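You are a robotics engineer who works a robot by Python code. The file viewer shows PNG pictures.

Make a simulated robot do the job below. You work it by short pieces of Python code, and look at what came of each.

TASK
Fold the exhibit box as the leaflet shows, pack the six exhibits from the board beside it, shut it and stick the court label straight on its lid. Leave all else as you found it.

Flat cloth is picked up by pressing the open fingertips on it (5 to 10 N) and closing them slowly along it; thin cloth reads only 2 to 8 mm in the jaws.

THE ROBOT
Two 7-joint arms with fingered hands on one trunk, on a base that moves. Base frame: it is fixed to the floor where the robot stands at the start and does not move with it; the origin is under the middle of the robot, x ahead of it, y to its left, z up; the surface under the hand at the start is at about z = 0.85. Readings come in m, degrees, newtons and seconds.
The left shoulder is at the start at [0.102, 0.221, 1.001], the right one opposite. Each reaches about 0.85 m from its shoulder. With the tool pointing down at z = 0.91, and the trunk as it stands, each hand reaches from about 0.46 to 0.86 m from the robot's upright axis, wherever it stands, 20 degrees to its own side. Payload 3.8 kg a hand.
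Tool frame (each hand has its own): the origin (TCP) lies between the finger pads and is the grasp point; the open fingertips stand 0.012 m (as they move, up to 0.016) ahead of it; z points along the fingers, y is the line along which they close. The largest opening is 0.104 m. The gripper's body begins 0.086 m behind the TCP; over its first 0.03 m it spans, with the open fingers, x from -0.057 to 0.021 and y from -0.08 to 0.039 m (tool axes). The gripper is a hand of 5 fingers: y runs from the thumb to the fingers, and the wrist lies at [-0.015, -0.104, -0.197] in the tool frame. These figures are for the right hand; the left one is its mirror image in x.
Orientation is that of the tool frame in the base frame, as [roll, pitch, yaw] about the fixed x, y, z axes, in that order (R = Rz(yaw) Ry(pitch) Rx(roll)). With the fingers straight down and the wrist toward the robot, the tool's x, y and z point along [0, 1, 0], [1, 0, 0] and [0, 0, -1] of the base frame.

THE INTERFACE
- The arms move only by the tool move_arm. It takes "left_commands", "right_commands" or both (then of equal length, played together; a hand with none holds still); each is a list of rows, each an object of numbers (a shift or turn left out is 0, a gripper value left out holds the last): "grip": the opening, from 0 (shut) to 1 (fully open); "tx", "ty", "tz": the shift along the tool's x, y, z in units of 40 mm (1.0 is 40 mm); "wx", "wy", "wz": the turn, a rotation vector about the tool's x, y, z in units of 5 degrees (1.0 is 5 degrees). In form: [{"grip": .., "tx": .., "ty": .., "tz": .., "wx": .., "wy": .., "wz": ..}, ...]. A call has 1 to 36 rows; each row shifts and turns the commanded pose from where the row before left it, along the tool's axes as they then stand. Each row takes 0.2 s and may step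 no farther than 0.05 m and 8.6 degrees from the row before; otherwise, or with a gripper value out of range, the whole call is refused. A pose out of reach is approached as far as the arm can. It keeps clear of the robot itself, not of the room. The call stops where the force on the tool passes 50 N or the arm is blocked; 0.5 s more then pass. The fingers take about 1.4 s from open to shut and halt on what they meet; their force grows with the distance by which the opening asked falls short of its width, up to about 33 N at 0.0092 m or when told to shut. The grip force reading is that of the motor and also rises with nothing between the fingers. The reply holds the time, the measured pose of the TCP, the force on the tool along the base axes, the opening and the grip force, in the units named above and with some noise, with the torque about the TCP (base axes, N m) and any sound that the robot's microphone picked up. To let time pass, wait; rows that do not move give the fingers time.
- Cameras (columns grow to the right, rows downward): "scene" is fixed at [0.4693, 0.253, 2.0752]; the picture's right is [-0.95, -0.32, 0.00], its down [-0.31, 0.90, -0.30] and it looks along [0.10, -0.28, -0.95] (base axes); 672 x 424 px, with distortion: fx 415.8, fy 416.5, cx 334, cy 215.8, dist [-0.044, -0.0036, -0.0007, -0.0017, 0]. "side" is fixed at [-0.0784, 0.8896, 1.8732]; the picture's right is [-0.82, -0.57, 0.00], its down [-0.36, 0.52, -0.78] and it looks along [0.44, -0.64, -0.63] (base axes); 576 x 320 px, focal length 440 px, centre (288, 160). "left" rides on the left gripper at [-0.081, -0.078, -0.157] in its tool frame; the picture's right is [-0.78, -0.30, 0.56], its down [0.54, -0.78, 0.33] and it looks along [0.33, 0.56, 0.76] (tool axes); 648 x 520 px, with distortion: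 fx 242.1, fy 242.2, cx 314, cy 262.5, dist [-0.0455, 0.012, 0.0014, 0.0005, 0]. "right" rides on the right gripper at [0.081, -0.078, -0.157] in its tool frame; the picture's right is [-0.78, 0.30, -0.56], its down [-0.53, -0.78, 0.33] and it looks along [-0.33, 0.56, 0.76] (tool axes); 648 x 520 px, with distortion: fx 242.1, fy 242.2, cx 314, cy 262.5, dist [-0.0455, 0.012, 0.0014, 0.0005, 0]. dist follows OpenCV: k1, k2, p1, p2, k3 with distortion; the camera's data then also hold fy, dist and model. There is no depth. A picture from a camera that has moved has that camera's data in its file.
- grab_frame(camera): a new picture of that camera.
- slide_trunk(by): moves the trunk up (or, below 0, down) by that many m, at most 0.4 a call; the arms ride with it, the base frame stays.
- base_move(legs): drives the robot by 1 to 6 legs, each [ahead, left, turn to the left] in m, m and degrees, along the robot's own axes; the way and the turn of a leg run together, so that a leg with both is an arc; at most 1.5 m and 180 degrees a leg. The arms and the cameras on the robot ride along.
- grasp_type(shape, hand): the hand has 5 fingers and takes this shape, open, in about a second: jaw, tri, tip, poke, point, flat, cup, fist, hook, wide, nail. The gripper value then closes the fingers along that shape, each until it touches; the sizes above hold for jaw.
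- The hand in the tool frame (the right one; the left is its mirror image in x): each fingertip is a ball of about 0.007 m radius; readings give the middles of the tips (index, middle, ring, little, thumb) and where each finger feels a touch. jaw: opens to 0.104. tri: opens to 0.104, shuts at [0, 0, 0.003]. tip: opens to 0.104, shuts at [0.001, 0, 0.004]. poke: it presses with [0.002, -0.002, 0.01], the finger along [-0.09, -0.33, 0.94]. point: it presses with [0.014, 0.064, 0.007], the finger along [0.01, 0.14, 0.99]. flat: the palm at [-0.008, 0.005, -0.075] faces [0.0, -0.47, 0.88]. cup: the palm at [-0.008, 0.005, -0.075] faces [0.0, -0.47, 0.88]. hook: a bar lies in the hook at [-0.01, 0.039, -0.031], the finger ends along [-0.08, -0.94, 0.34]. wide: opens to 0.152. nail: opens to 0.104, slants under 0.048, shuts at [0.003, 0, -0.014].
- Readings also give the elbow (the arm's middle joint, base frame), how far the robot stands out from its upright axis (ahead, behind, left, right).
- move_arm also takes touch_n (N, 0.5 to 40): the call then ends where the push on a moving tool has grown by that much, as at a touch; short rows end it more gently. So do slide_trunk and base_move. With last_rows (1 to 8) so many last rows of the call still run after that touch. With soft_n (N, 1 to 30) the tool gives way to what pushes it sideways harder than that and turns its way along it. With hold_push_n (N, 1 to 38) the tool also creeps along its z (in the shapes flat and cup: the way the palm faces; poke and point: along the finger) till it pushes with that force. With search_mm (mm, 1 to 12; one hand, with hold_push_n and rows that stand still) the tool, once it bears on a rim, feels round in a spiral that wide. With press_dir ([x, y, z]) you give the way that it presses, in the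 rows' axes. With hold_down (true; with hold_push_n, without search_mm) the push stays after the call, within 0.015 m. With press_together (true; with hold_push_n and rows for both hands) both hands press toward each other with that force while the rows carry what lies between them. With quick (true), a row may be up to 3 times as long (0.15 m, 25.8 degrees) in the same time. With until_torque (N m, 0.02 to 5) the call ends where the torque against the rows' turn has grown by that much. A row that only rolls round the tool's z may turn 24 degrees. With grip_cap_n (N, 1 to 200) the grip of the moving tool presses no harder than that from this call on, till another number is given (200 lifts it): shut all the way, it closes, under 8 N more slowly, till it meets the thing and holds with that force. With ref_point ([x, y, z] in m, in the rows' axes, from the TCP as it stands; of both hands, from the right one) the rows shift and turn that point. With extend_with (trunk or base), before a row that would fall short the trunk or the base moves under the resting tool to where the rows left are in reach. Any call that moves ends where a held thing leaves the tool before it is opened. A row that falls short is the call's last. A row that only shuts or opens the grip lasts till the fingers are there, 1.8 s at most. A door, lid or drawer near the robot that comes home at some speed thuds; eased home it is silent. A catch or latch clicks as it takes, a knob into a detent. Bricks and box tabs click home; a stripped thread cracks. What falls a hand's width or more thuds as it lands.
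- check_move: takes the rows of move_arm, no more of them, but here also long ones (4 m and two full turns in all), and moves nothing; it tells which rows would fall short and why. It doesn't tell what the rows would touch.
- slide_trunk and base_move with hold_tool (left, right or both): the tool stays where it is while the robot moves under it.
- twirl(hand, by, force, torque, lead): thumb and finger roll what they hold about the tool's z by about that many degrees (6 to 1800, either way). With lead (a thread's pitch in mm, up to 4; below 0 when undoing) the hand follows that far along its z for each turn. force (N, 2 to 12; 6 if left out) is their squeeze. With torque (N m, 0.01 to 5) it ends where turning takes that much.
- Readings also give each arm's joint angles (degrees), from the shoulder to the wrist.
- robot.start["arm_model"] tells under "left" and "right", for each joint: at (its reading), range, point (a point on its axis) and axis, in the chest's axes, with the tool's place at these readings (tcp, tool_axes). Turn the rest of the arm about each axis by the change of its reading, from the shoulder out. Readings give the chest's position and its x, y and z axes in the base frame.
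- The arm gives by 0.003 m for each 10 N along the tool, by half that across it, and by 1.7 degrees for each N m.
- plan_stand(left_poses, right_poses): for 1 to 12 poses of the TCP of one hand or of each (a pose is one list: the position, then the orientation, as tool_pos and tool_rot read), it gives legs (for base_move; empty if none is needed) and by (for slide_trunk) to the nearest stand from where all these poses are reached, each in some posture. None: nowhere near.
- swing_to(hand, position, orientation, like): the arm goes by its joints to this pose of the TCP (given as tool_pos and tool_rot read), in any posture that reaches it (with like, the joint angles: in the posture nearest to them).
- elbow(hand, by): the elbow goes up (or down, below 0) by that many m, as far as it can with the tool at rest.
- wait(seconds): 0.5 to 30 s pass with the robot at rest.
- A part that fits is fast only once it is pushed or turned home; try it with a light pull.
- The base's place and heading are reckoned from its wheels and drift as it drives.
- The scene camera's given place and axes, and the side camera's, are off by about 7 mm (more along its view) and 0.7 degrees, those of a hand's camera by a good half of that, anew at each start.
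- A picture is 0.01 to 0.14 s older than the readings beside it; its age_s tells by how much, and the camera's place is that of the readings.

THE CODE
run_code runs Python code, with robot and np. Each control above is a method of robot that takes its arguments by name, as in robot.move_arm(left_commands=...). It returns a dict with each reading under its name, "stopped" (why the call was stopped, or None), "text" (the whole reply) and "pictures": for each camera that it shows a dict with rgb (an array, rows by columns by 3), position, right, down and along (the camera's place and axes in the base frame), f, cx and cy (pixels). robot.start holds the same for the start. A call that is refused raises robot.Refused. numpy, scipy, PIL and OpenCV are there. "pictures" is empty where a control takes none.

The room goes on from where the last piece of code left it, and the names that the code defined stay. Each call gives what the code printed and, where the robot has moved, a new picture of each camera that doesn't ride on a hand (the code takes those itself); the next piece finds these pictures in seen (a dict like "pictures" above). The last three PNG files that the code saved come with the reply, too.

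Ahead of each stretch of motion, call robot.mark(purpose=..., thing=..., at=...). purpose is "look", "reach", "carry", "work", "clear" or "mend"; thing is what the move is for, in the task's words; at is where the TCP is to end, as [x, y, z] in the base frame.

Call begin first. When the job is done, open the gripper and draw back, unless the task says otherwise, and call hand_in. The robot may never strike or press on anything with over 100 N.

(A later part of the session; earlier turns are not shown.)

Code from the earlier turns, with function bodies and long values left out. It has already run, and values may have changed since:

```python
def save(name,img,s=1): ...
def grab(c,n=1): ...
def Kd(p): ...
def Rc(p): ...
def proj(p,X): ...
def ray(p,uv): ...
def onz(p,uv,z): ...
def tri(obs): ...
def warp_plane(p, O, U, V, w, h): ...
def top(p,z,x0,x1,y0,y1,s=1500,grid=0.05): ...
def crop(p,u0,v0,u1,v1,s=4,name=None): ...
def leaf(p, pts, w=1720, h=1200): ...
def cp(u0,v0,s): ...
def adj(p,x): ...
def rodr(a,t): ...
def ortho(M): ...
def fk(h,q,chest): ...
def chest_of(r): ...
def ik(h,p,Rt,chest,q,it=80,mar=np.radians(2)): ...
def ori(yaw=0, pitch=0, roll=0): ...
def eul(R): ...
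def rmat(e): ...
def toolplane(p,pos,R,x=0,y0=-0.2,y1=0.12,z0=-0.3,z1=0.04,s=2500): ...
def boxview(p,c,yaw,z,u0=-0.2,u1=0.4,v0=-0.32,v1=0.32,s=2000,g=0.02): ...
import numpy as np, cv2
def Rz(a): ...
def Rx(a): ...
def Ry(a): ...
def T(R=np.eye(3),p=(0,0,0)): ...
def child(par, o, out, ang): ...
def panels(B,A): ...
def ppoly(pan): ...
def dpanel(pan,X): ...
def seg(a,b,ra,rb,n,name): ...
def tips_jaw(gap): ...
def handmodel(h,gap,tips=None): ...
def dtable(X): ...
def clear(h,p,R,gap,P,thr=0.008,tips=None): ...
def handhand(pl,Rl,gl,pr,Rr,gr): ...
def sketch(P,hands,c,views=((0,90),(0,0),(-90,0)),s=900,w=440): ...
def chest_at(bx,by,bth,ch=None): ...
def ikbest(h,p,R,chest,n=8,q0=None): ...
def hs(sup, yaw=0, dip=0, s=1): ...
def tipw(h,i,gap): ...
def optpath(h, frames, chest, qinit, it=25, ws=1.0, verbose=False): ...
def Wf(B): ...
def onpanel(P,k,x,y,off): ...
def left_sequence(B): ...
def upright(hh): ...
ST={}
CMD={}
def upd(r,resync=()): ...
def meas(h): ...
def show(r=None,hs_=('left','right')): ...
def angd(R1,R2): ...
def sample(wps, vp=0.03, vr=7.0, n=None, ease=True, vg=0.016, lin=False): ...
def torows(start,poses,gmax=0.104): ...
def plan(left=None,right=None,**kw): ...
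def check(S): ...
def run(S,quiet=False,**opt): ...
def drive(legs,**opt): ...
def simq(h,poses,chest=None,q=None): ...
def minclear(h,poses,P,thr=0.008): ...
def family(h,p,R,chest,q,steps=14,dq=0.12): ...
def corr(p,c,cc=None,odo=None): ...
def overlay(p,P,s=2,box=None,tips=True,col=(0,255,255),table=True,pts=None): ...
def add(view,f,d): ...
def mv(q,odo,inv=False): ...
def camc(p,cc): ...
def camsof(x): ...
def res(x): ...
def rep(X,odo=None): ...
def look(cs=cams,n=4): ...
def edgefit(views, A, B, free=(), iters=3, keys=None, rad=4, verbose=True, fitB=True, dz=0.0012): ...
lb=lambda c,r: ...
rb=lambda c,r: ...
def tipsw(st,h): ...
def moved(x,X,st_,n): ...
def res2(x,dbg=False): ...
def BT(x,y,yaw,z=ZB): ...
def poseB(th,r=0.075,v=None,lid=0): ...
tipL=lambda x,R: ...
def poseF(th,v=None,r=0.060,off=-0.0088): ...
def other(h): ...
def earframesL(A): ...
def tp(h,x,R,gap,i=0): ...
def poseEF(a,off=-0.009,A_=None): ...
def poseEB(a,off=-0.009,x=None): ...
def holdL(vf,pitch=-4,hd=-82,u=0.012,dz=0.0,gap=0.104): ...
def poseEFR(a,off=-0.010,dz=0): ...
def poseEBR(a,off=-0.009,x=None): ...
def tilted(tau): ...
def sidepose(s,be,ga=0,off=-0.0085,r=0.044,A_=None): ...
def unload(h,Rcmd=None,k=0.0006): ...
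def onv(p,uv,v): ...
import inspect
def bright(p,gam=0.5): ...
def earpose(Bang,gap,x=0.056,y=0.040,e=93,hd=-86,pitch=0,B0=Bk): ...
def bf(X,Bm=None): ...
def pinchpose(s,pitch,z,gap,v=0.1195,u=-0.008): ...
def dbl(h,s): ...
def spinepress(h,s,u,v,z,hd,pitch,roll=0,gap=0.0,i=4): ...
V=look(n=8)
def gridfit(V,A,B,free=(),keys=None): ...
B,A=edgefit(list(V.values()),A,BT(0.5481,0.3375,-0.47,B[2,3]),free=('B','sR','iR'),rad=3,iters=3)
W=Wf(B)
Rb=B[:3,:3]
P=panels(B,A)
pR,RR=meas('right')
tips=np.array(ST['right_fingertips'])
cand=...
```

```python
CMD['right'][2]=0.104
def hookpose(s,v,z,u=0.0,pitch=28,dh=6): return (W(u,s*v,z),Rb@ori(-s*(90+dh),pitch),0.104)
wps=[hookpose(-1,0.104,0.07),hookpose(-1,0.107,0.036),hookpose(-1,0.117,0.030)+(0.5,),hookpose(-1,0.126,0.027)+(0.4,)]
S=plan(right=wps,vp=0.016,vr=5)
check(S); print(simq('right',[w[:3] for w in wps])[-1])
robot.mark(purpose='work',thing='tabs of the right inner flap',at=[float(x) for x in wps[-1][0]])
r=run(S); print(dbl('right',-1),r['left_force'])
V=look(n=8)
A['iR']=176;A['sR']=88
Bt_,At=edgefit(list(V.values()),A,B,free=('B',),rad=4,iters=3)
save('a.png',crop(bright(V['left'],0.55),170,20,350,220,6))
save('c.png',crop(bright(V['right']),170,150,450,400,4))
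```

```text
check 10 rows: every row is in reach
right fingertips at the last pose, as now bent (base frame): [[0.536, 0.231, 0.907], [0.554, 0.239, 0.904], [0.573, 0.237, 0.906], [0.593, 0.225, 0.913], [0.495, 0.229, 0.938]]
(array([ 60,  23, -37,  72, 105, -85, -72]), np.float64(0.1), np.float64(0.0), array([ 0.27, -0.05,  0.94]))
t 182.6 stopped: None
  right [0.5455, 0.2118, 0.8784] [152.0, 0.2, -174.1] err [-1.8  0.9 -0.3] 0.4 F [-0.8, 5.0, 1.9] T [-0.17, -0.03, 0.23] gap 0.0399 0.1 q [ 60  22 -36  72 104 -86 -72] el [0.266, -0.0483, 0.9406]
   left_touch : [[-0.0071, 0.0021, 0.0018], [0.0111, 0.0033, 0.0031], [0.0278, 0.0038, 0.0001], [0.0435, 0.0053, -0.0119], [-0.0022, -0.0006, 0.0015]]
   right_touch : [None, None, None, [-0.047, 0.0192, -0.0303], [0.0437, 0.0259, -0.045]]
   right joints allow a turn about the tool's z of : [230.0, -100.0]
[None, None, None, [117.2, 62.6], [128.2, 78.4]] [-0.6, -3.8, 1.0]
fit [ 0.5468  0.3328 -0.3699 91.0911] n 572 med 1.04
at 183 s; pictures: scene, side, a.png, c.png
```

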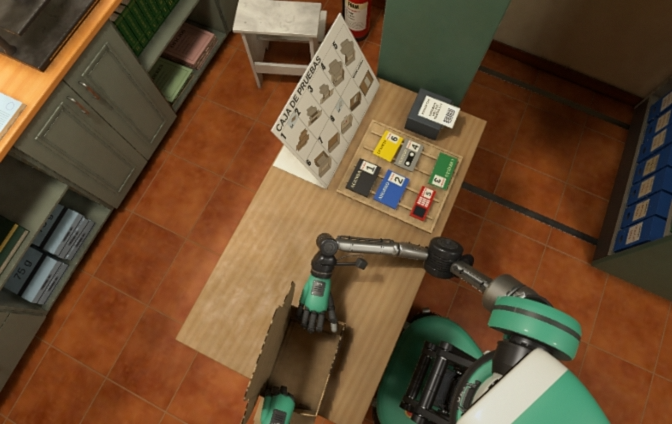

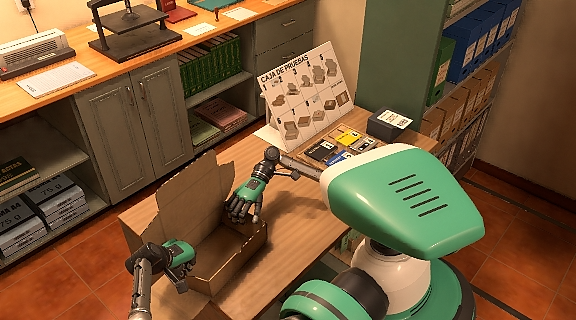

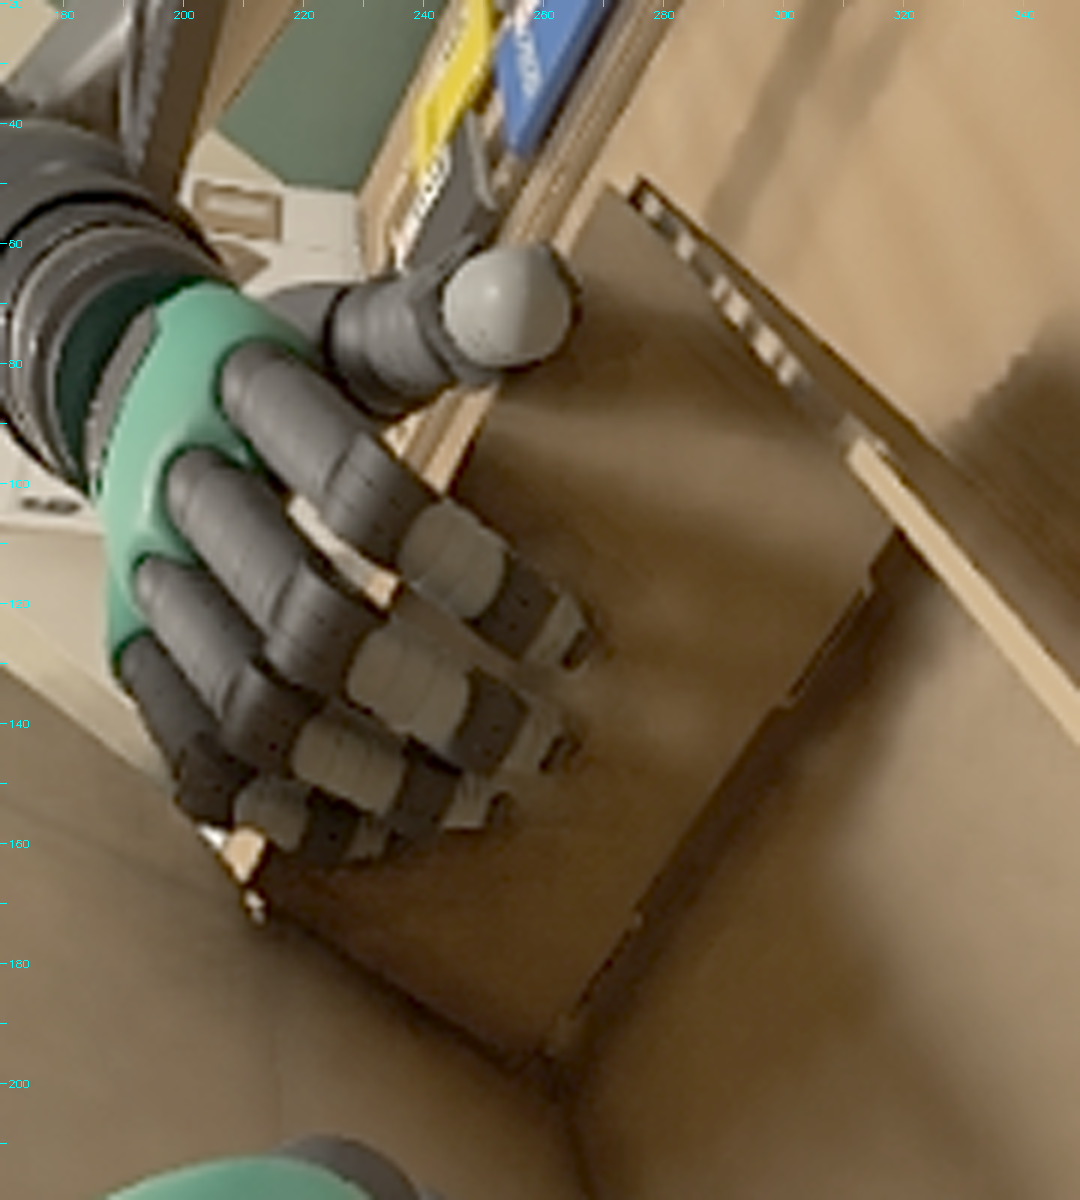

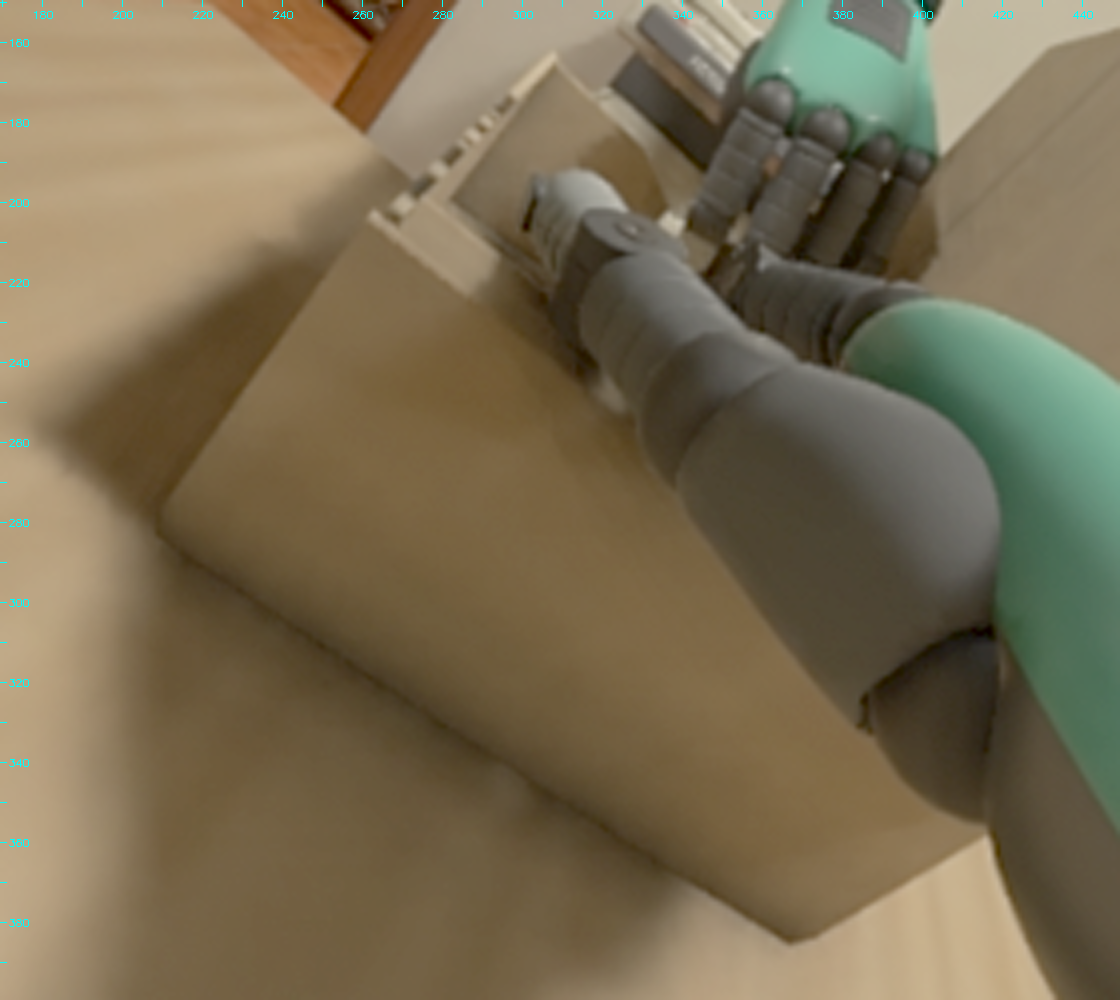

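```python
S=plan(right=[hookpose(-1,0.127,0.006)],vp=0.004)
r=run(S,touch_n=20); print(dbl('right',-1),r['left_force'],r['right_fingertips'],bf(meas('right')[0]))
V=look(n=8)
Bt_,At=edgefit(list(V.values()),A,Bt_,free=('B',),rad=4,iters=3)
save('a.png',crop(bright(V['left'],0.55),170,20,350,220,6))
save('c.png',crop(bright(V['right']),170,150,450,400,4))
```

```text
t 185.0 stopped: stopped in row 7 (right hand): the force on the tool changed by as much as was asked; the commanded pose now lies on the row's line, as far along as the tool got
  right [0.5451, 0.2124, 0.8734] [151.7, -0.8, -174.5] err [0. 0. 0.] 0.0 F [-0.7, 4.3, 10.9] T [-0.21, 0.49, -0.15] gap 0.0401 0.1 q [ 60  22 -37  71 105 -85 -72] el [0.2663, -0.0478, 0.9418]
   left_touch : [[-0.0076, 0.002, 0.0029], [0.0111, 0.002, 0.0033], [0.0268, 0.0022, 0.0006], [0.0423, 0.0024, -0.0116], [-0.0019, -0.0011, 0.0016]]
   right_touch : [None, None, None, [-0.0461, 0.0159, -0.0322], [0.0438, 0.0279, -0.045]]
   right joints allow a turn about the tool's z of : [230.0, -100.0]
   stopped in row 7 (right hand) : the force on the tool changed by as much as was asked; the commanded pose now lies on the row's line, as far along as the tool got
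[None, None, None, [121.0, 56.9], [125.8, 75.2]] [0.5, -2.7, 1.4] [[0.0084, 0.0334, -0.0172], [-0.0102, 0.0371, -0.0103], [-0.0282, 0.031, -0.0145], [-0.0461, 0.0198, -0.0298], [0.0485, 0.0483, -0.0398]] [-0.00217062 -0.12452069  0.0217    ]
fit [ 0.5481  0.3314  0.1408 90.984 ] n 600 med 0.98
at 185 s; pictures: scene, side, a.png, c.png
```

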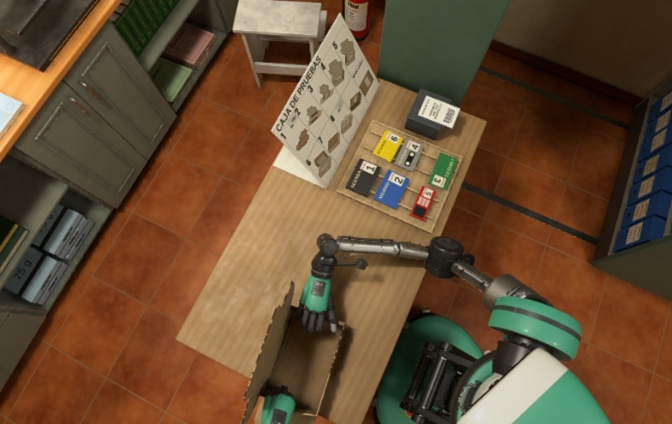

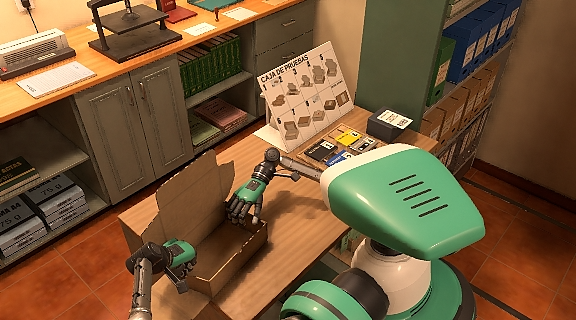

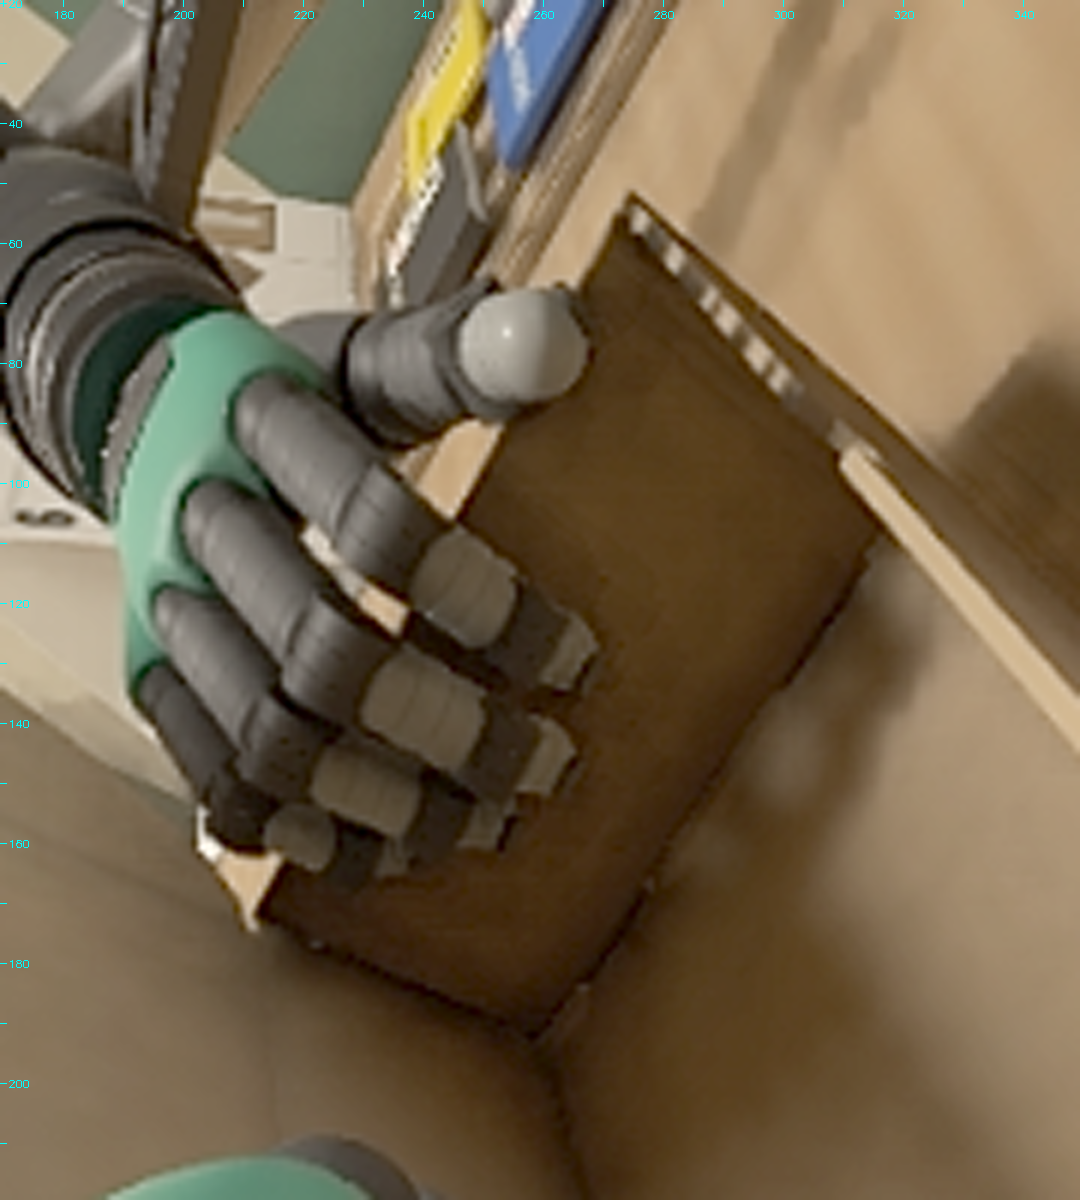

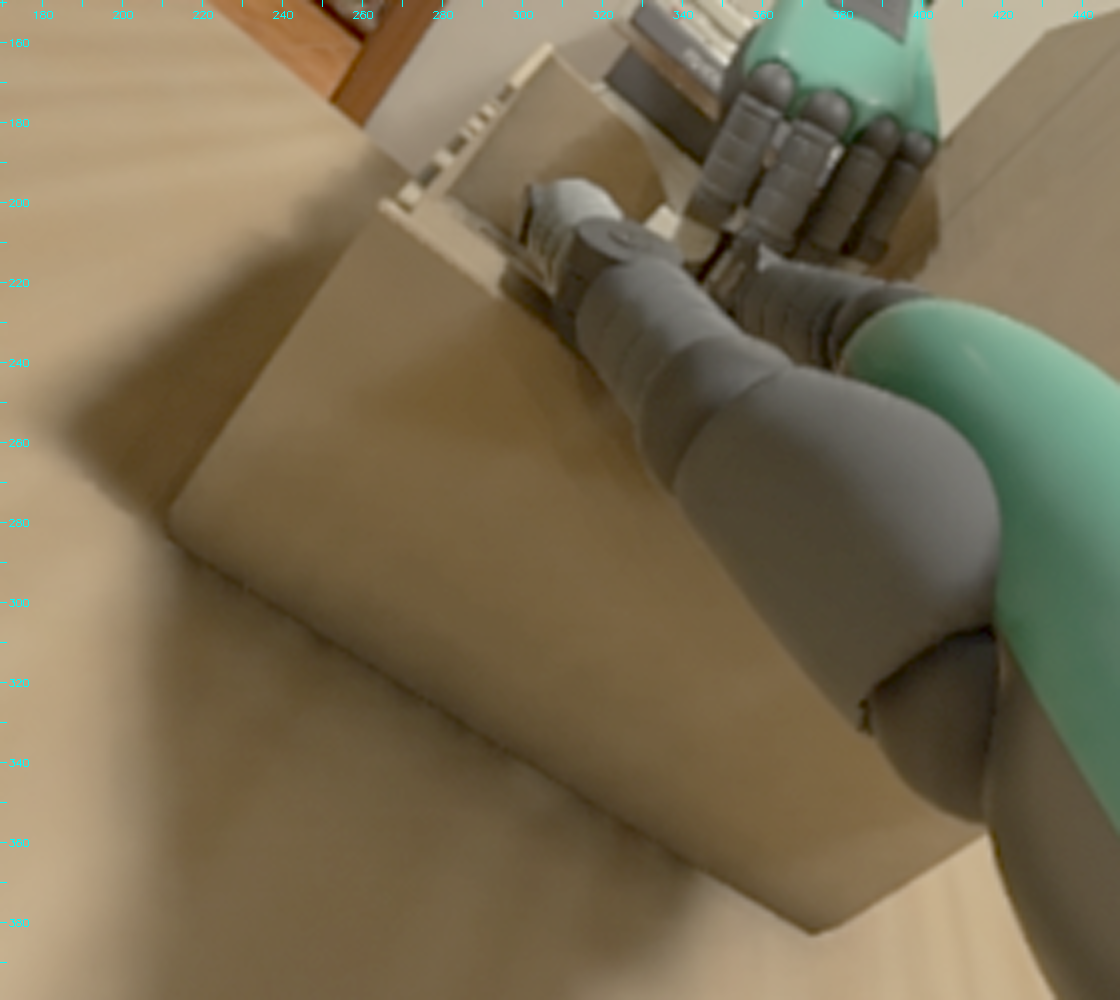

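```python
V=look(n=20); pl=V['left']
print(r['text'][-400:])
A.update(iR=180,sR=90)
Bt_,At=edgefit([pl,V['right']],A,Bt_,free=('B','F'),rad=3,iters=3,keys=('F','eFL','tuck','flR','sR'))
P=panels(Bt_,At)
save('a.png',crop(bright(pl,0.45),240,105,330,205,11))
save('b.png',overlay(bright(pl,0.45),{k:P[k] for k in('base','iR','F')},6,(190,40,350,220)))
for px in [(302,132),(313,116),(268,182),(277,168),(290,149),(258.5,192)]:
    print(px,np.round(bf(onz(pl,px,0.8532),Bt_),4))
```

```text
: [-0.187, 0.269]
robot x, y, heading: [0.0167, 0.2948, -6.7]
stands out: [0.645, 0.324, 0.546, 0.393]
chest position: [0.0404, 0.2955, 1.1134]
chest axes: [[0.9753, -0.1167, -0.1877], [0.1188, 0.9929, -0.0002], [0.1864, -0.0221, 0.9822]]
stopped in row 7 (right hand): the force on the tool changed by as much as was asked; the commanded pose now lies on the row's line, as far along as the tool got
fit [ 0.5479  0.3317  0.1322 91.0144 91.7226] n 138 med 0.29
(302, 132) [-0.0321 -0.1127  0.0015]
(313, 116) [-0.0553 -0.1124  0.0015]
(268, 182) [ 0.052  -0.1136  0.0015]
(277, 168) [ 0.0272 -0.1145  0.0015]
(290, 149) [-0.0051 -0.1139  0.0015]
(258.5, 192) [ 0.0773 -0.1216  0.0015]
at 185 s; pictures: a.png, b.png
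```

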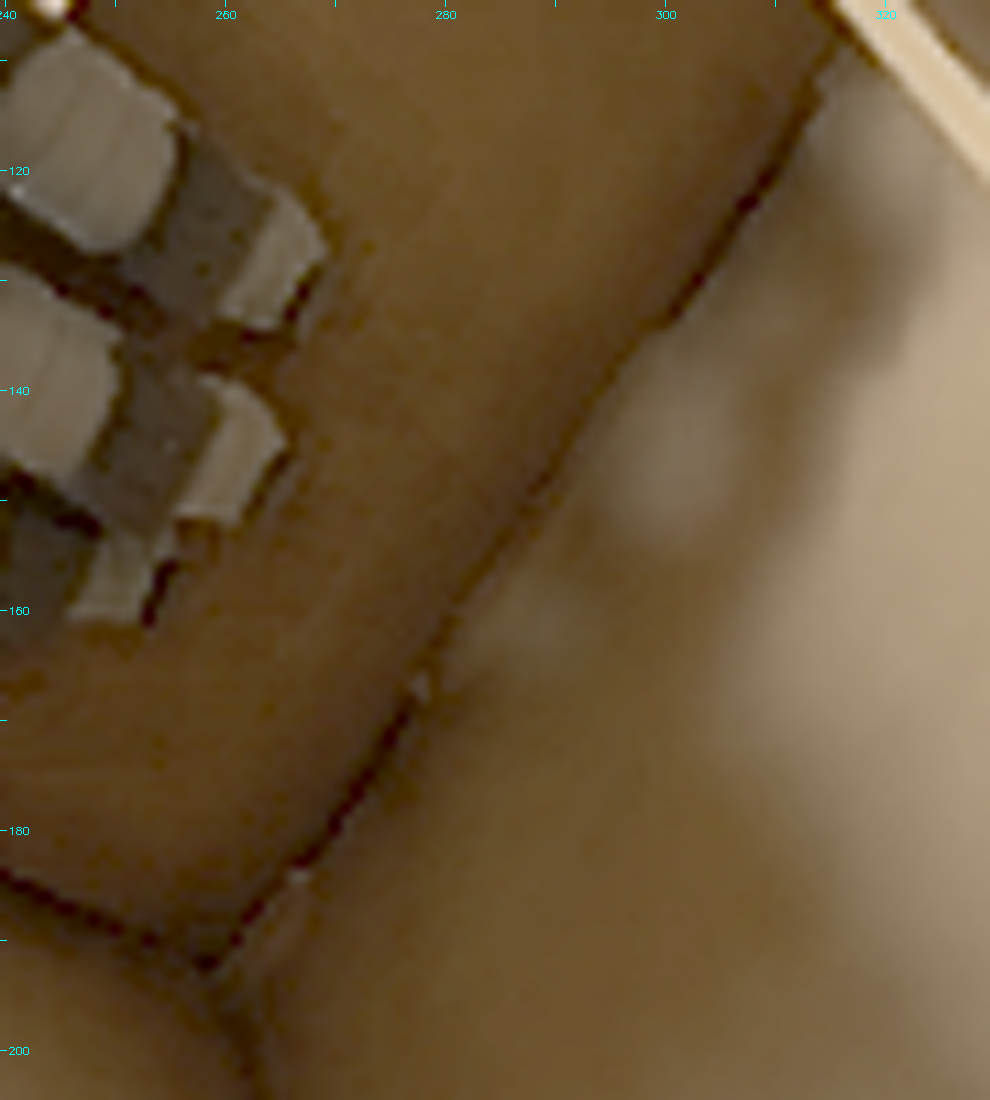

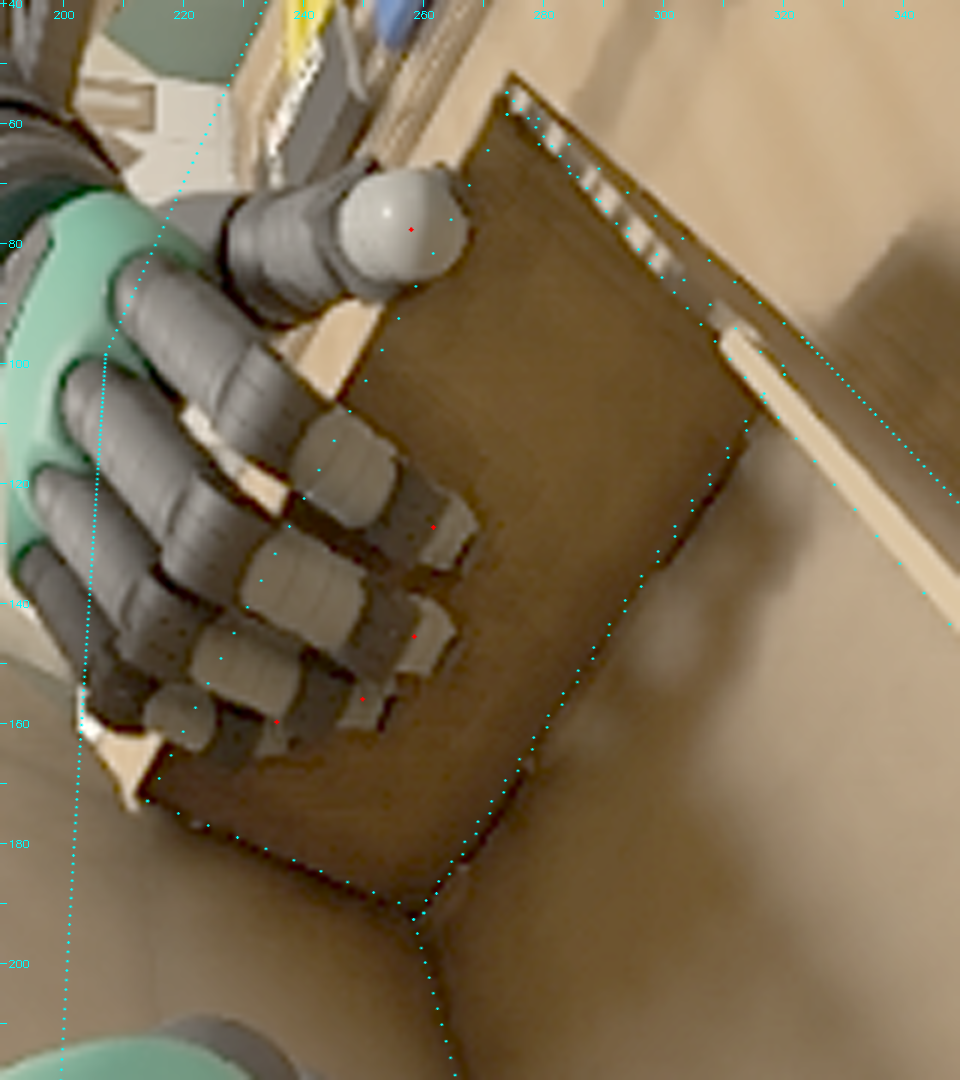

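```python
p,R,g=CMD['right']
S={'right':[(p-[0,0,0.001*min(k+1,3)],R,g_) for k,g_ in enumerate((0.094,0.084,0.074,0.074,0.074))]}
r=run(S,grip_cap_n=12); print(dbl('right',-1),r['left_force'],r['right_fingertips'],bf(meas('right')[0]))
V=look(n=12); pl=V['left']
save('a.png',crop(bright(pl,0.45),240,105,330,205,11))
save('b.png',crop(bright(V['left'],0.55),170,20,350,220,6))
```

```text
t 186.5 stopped: None
  right [0.5465, 0.2118, 0.8711] [151.6, -0.4, -173.8] err [ 1.4 -0.6  0.7] 0.8 F [0.8, 5.3, 9.2] T [-0.19, 0.26, 0.28] gap 0.0311 10.3 q [ 60  22 -37  70 105 -86 -73] el [0.2656, -0.0456, 0.9427]
   left_mean force : [-0.52, -3.4, 0.7]
   left_touch : [[-0.0037, 0.0023, 0.0032], [0.0104, 0.0034, 0.0026], [0.0276, 0.0032, 0.0014], [0.0424, 0.0034, -0.0123], [-0.0007, -0.0002, 0.0012]]
   right_mean force : [-0.19, 5.73, 9.56]
   right_touch : [[0.0091, 0.0159, -0.0255], None, [-0.0272, 0.0133, -0.0266], [-0.0465, 0.0147, -0.0355], [0.0426, 0.0298, -0.0489]]
   right joints allow a turn about the tool's z of : [230.0, -100.0]
[[124.3, 49.5], None, [122.9, 48.9], [123.6, 57.3], [127.1, 76.9]] [0.0, -4.3, -0.3] [[0.0074, 0.021, -0.0218], [-0.0098, 0.0215, -0.0197], [-0.0276, 0.0183, -0.0239], [-0.0461, 0.0185, -0.0344], [0.0484, 0.0501, -0.0436]] [-0.00076609 -0.12511001  0.0194    ]
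at 187 s; pictures: scene, side, a.png, b.png
```

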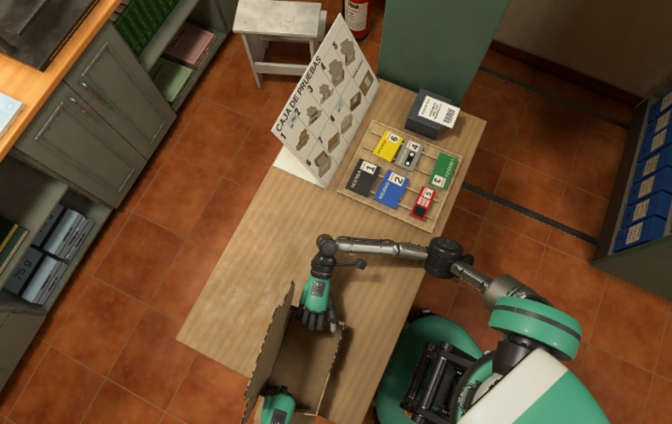

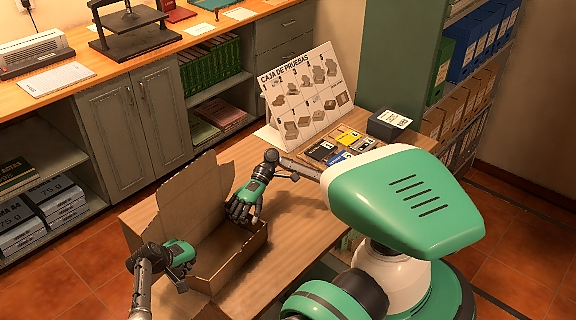

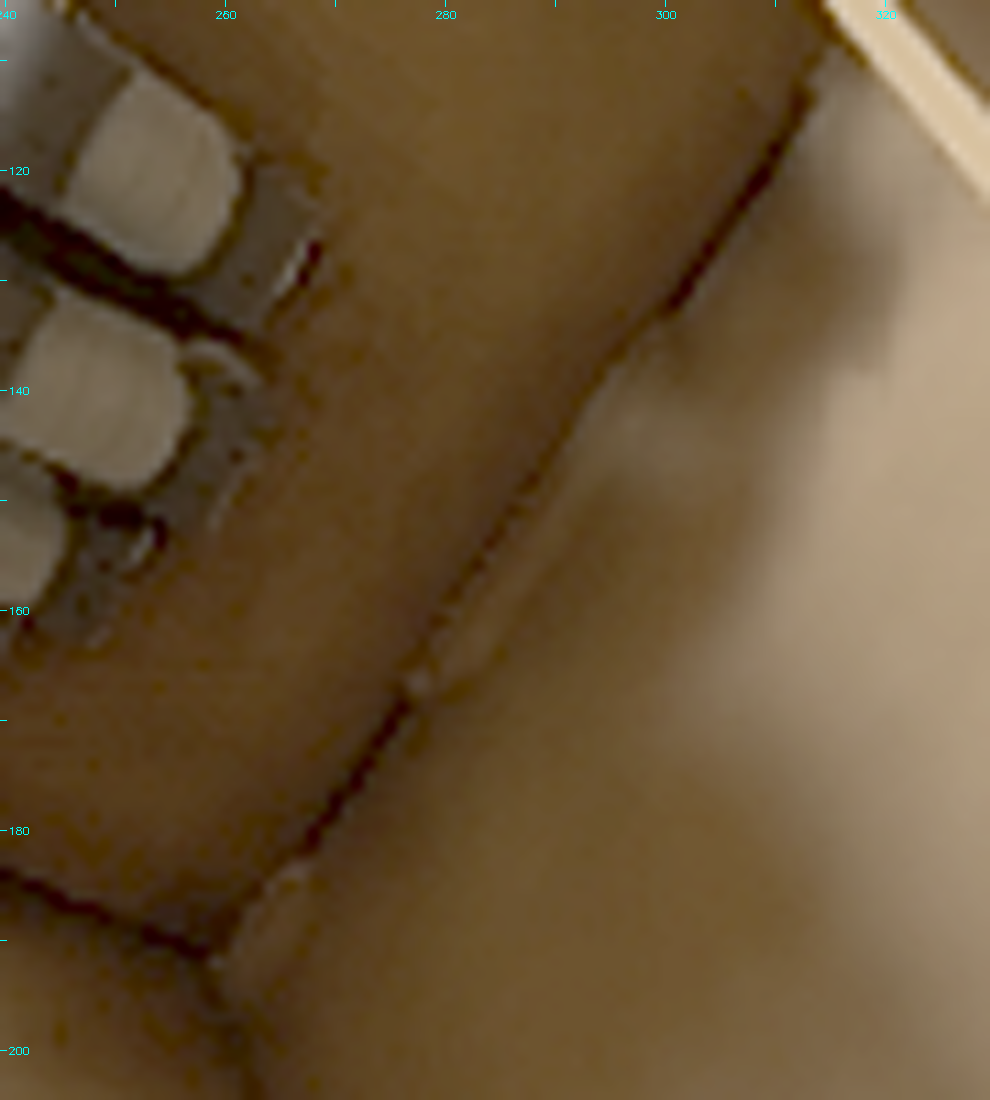

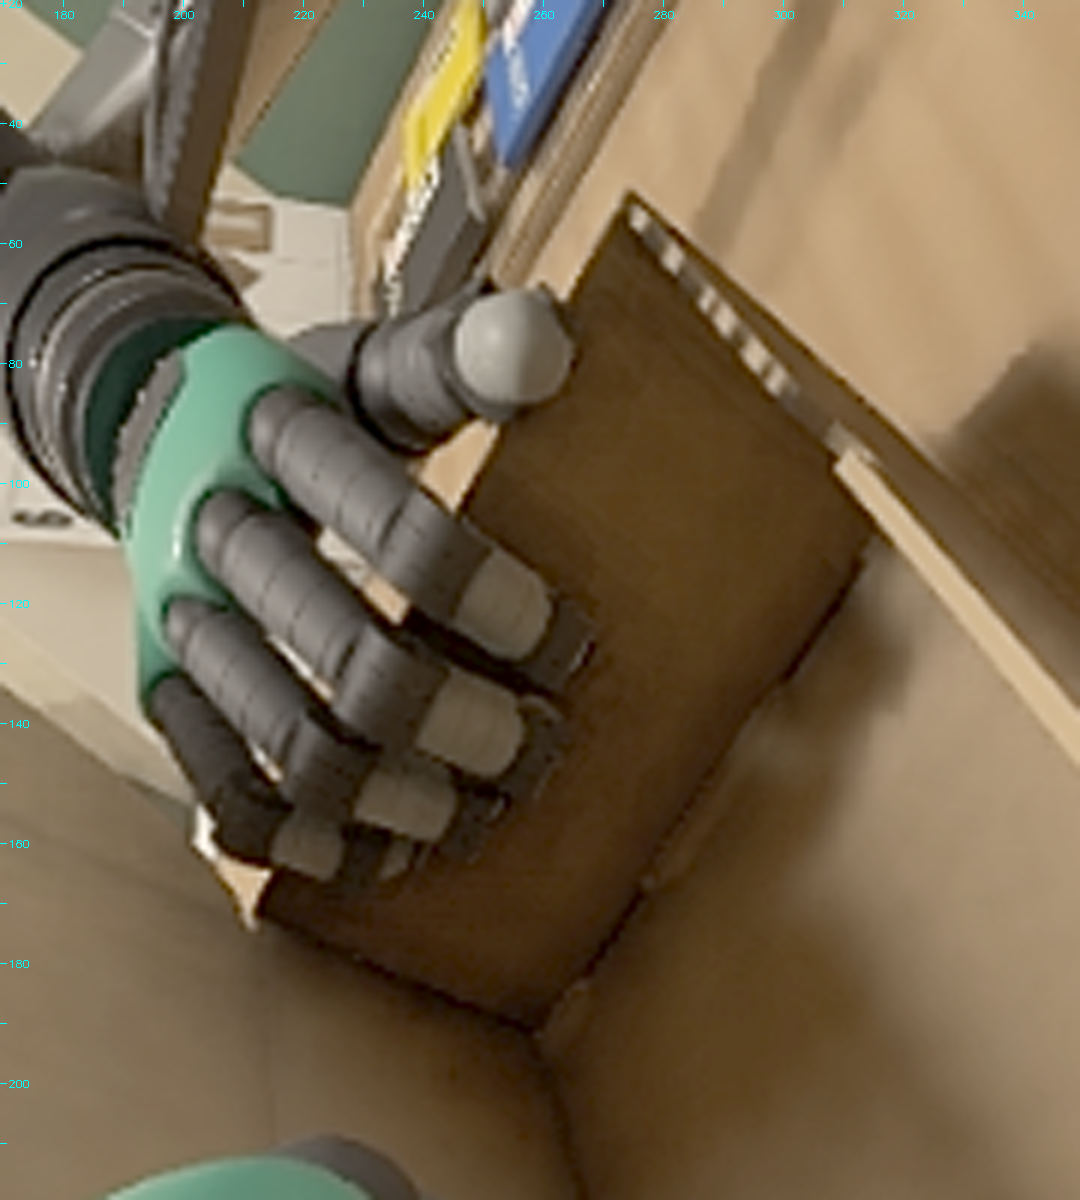

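```python
p,R,g=CMD['right']
S={'right':[(p-[0,0,0.0022*min(k+1,4)],R,g_) for k,g_ in enumerate((0.080,0.087,0.094,0.094,0.094,0.094))]}
r=run(S); print(dbl('right',-1),r['left_force'],r['right_fingertips'],bf(meas('right')[0]))
V=look(n=12); pl=V['left']
save('a.png',crop(bright(pl,0.45),240,105,330,205,11))
save('b.png',crop(bright(V['left'],0.55),170,20,350,220,6))
save('c.png',crop(bright(V['right']),240,170,340,270,10))
```

```text
t 188.2 stopped: None
  right [0.5459, 0.2126, 0.8699] [151.4, -0.9, -173.8] err [0.8 0.2 8.3] 0.8 F [-0.5, 6.5, 22.9] T [-0.25, 0.85, 0.38] gap 0.0361 0.0 q [ 60  22 -37  70 106 -86 -73] el [0.2659, -0.0484, 0.9401]
   left_mean force : [2.01, -3.76, 0.32]
   left_touch : [[-0.0049, 0.0021, 0.0026], [0.0108, 0.003, 0.0035], [0.0275, 0.0031, 0.0009], [0.0419, 0.0041, -0.0122], [-0.001, -0.0015, 0.0012]]
   right_mean force : [0.15, 5.8, 21.02]
   right_touch : [None, None, None, [-0.0452, 0.0138, -0.0339], [0.0426, 0.0294, -0.0489]]
   right joints allow a turn about the tool's z of : [230.0, -100.0]
   heard : click, click
[None, None, None, [123.1, 53.9], [126.7, 75.9]] [2.4, -3.8, -0.5] [[0.0081, 0.0282, -0.0195], [-0.0101, 0.0301, -0.0129], [-0.0284, 0.0252, -0.0181], [-0.0463, 0.0167, -0.0325], [0.0487, 0.0501, -0.0448]] [-0.00137216 -0.1243146   0.0182    ]
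at 188 s; pictures: scene, side, a.png, b.png, c.png
```

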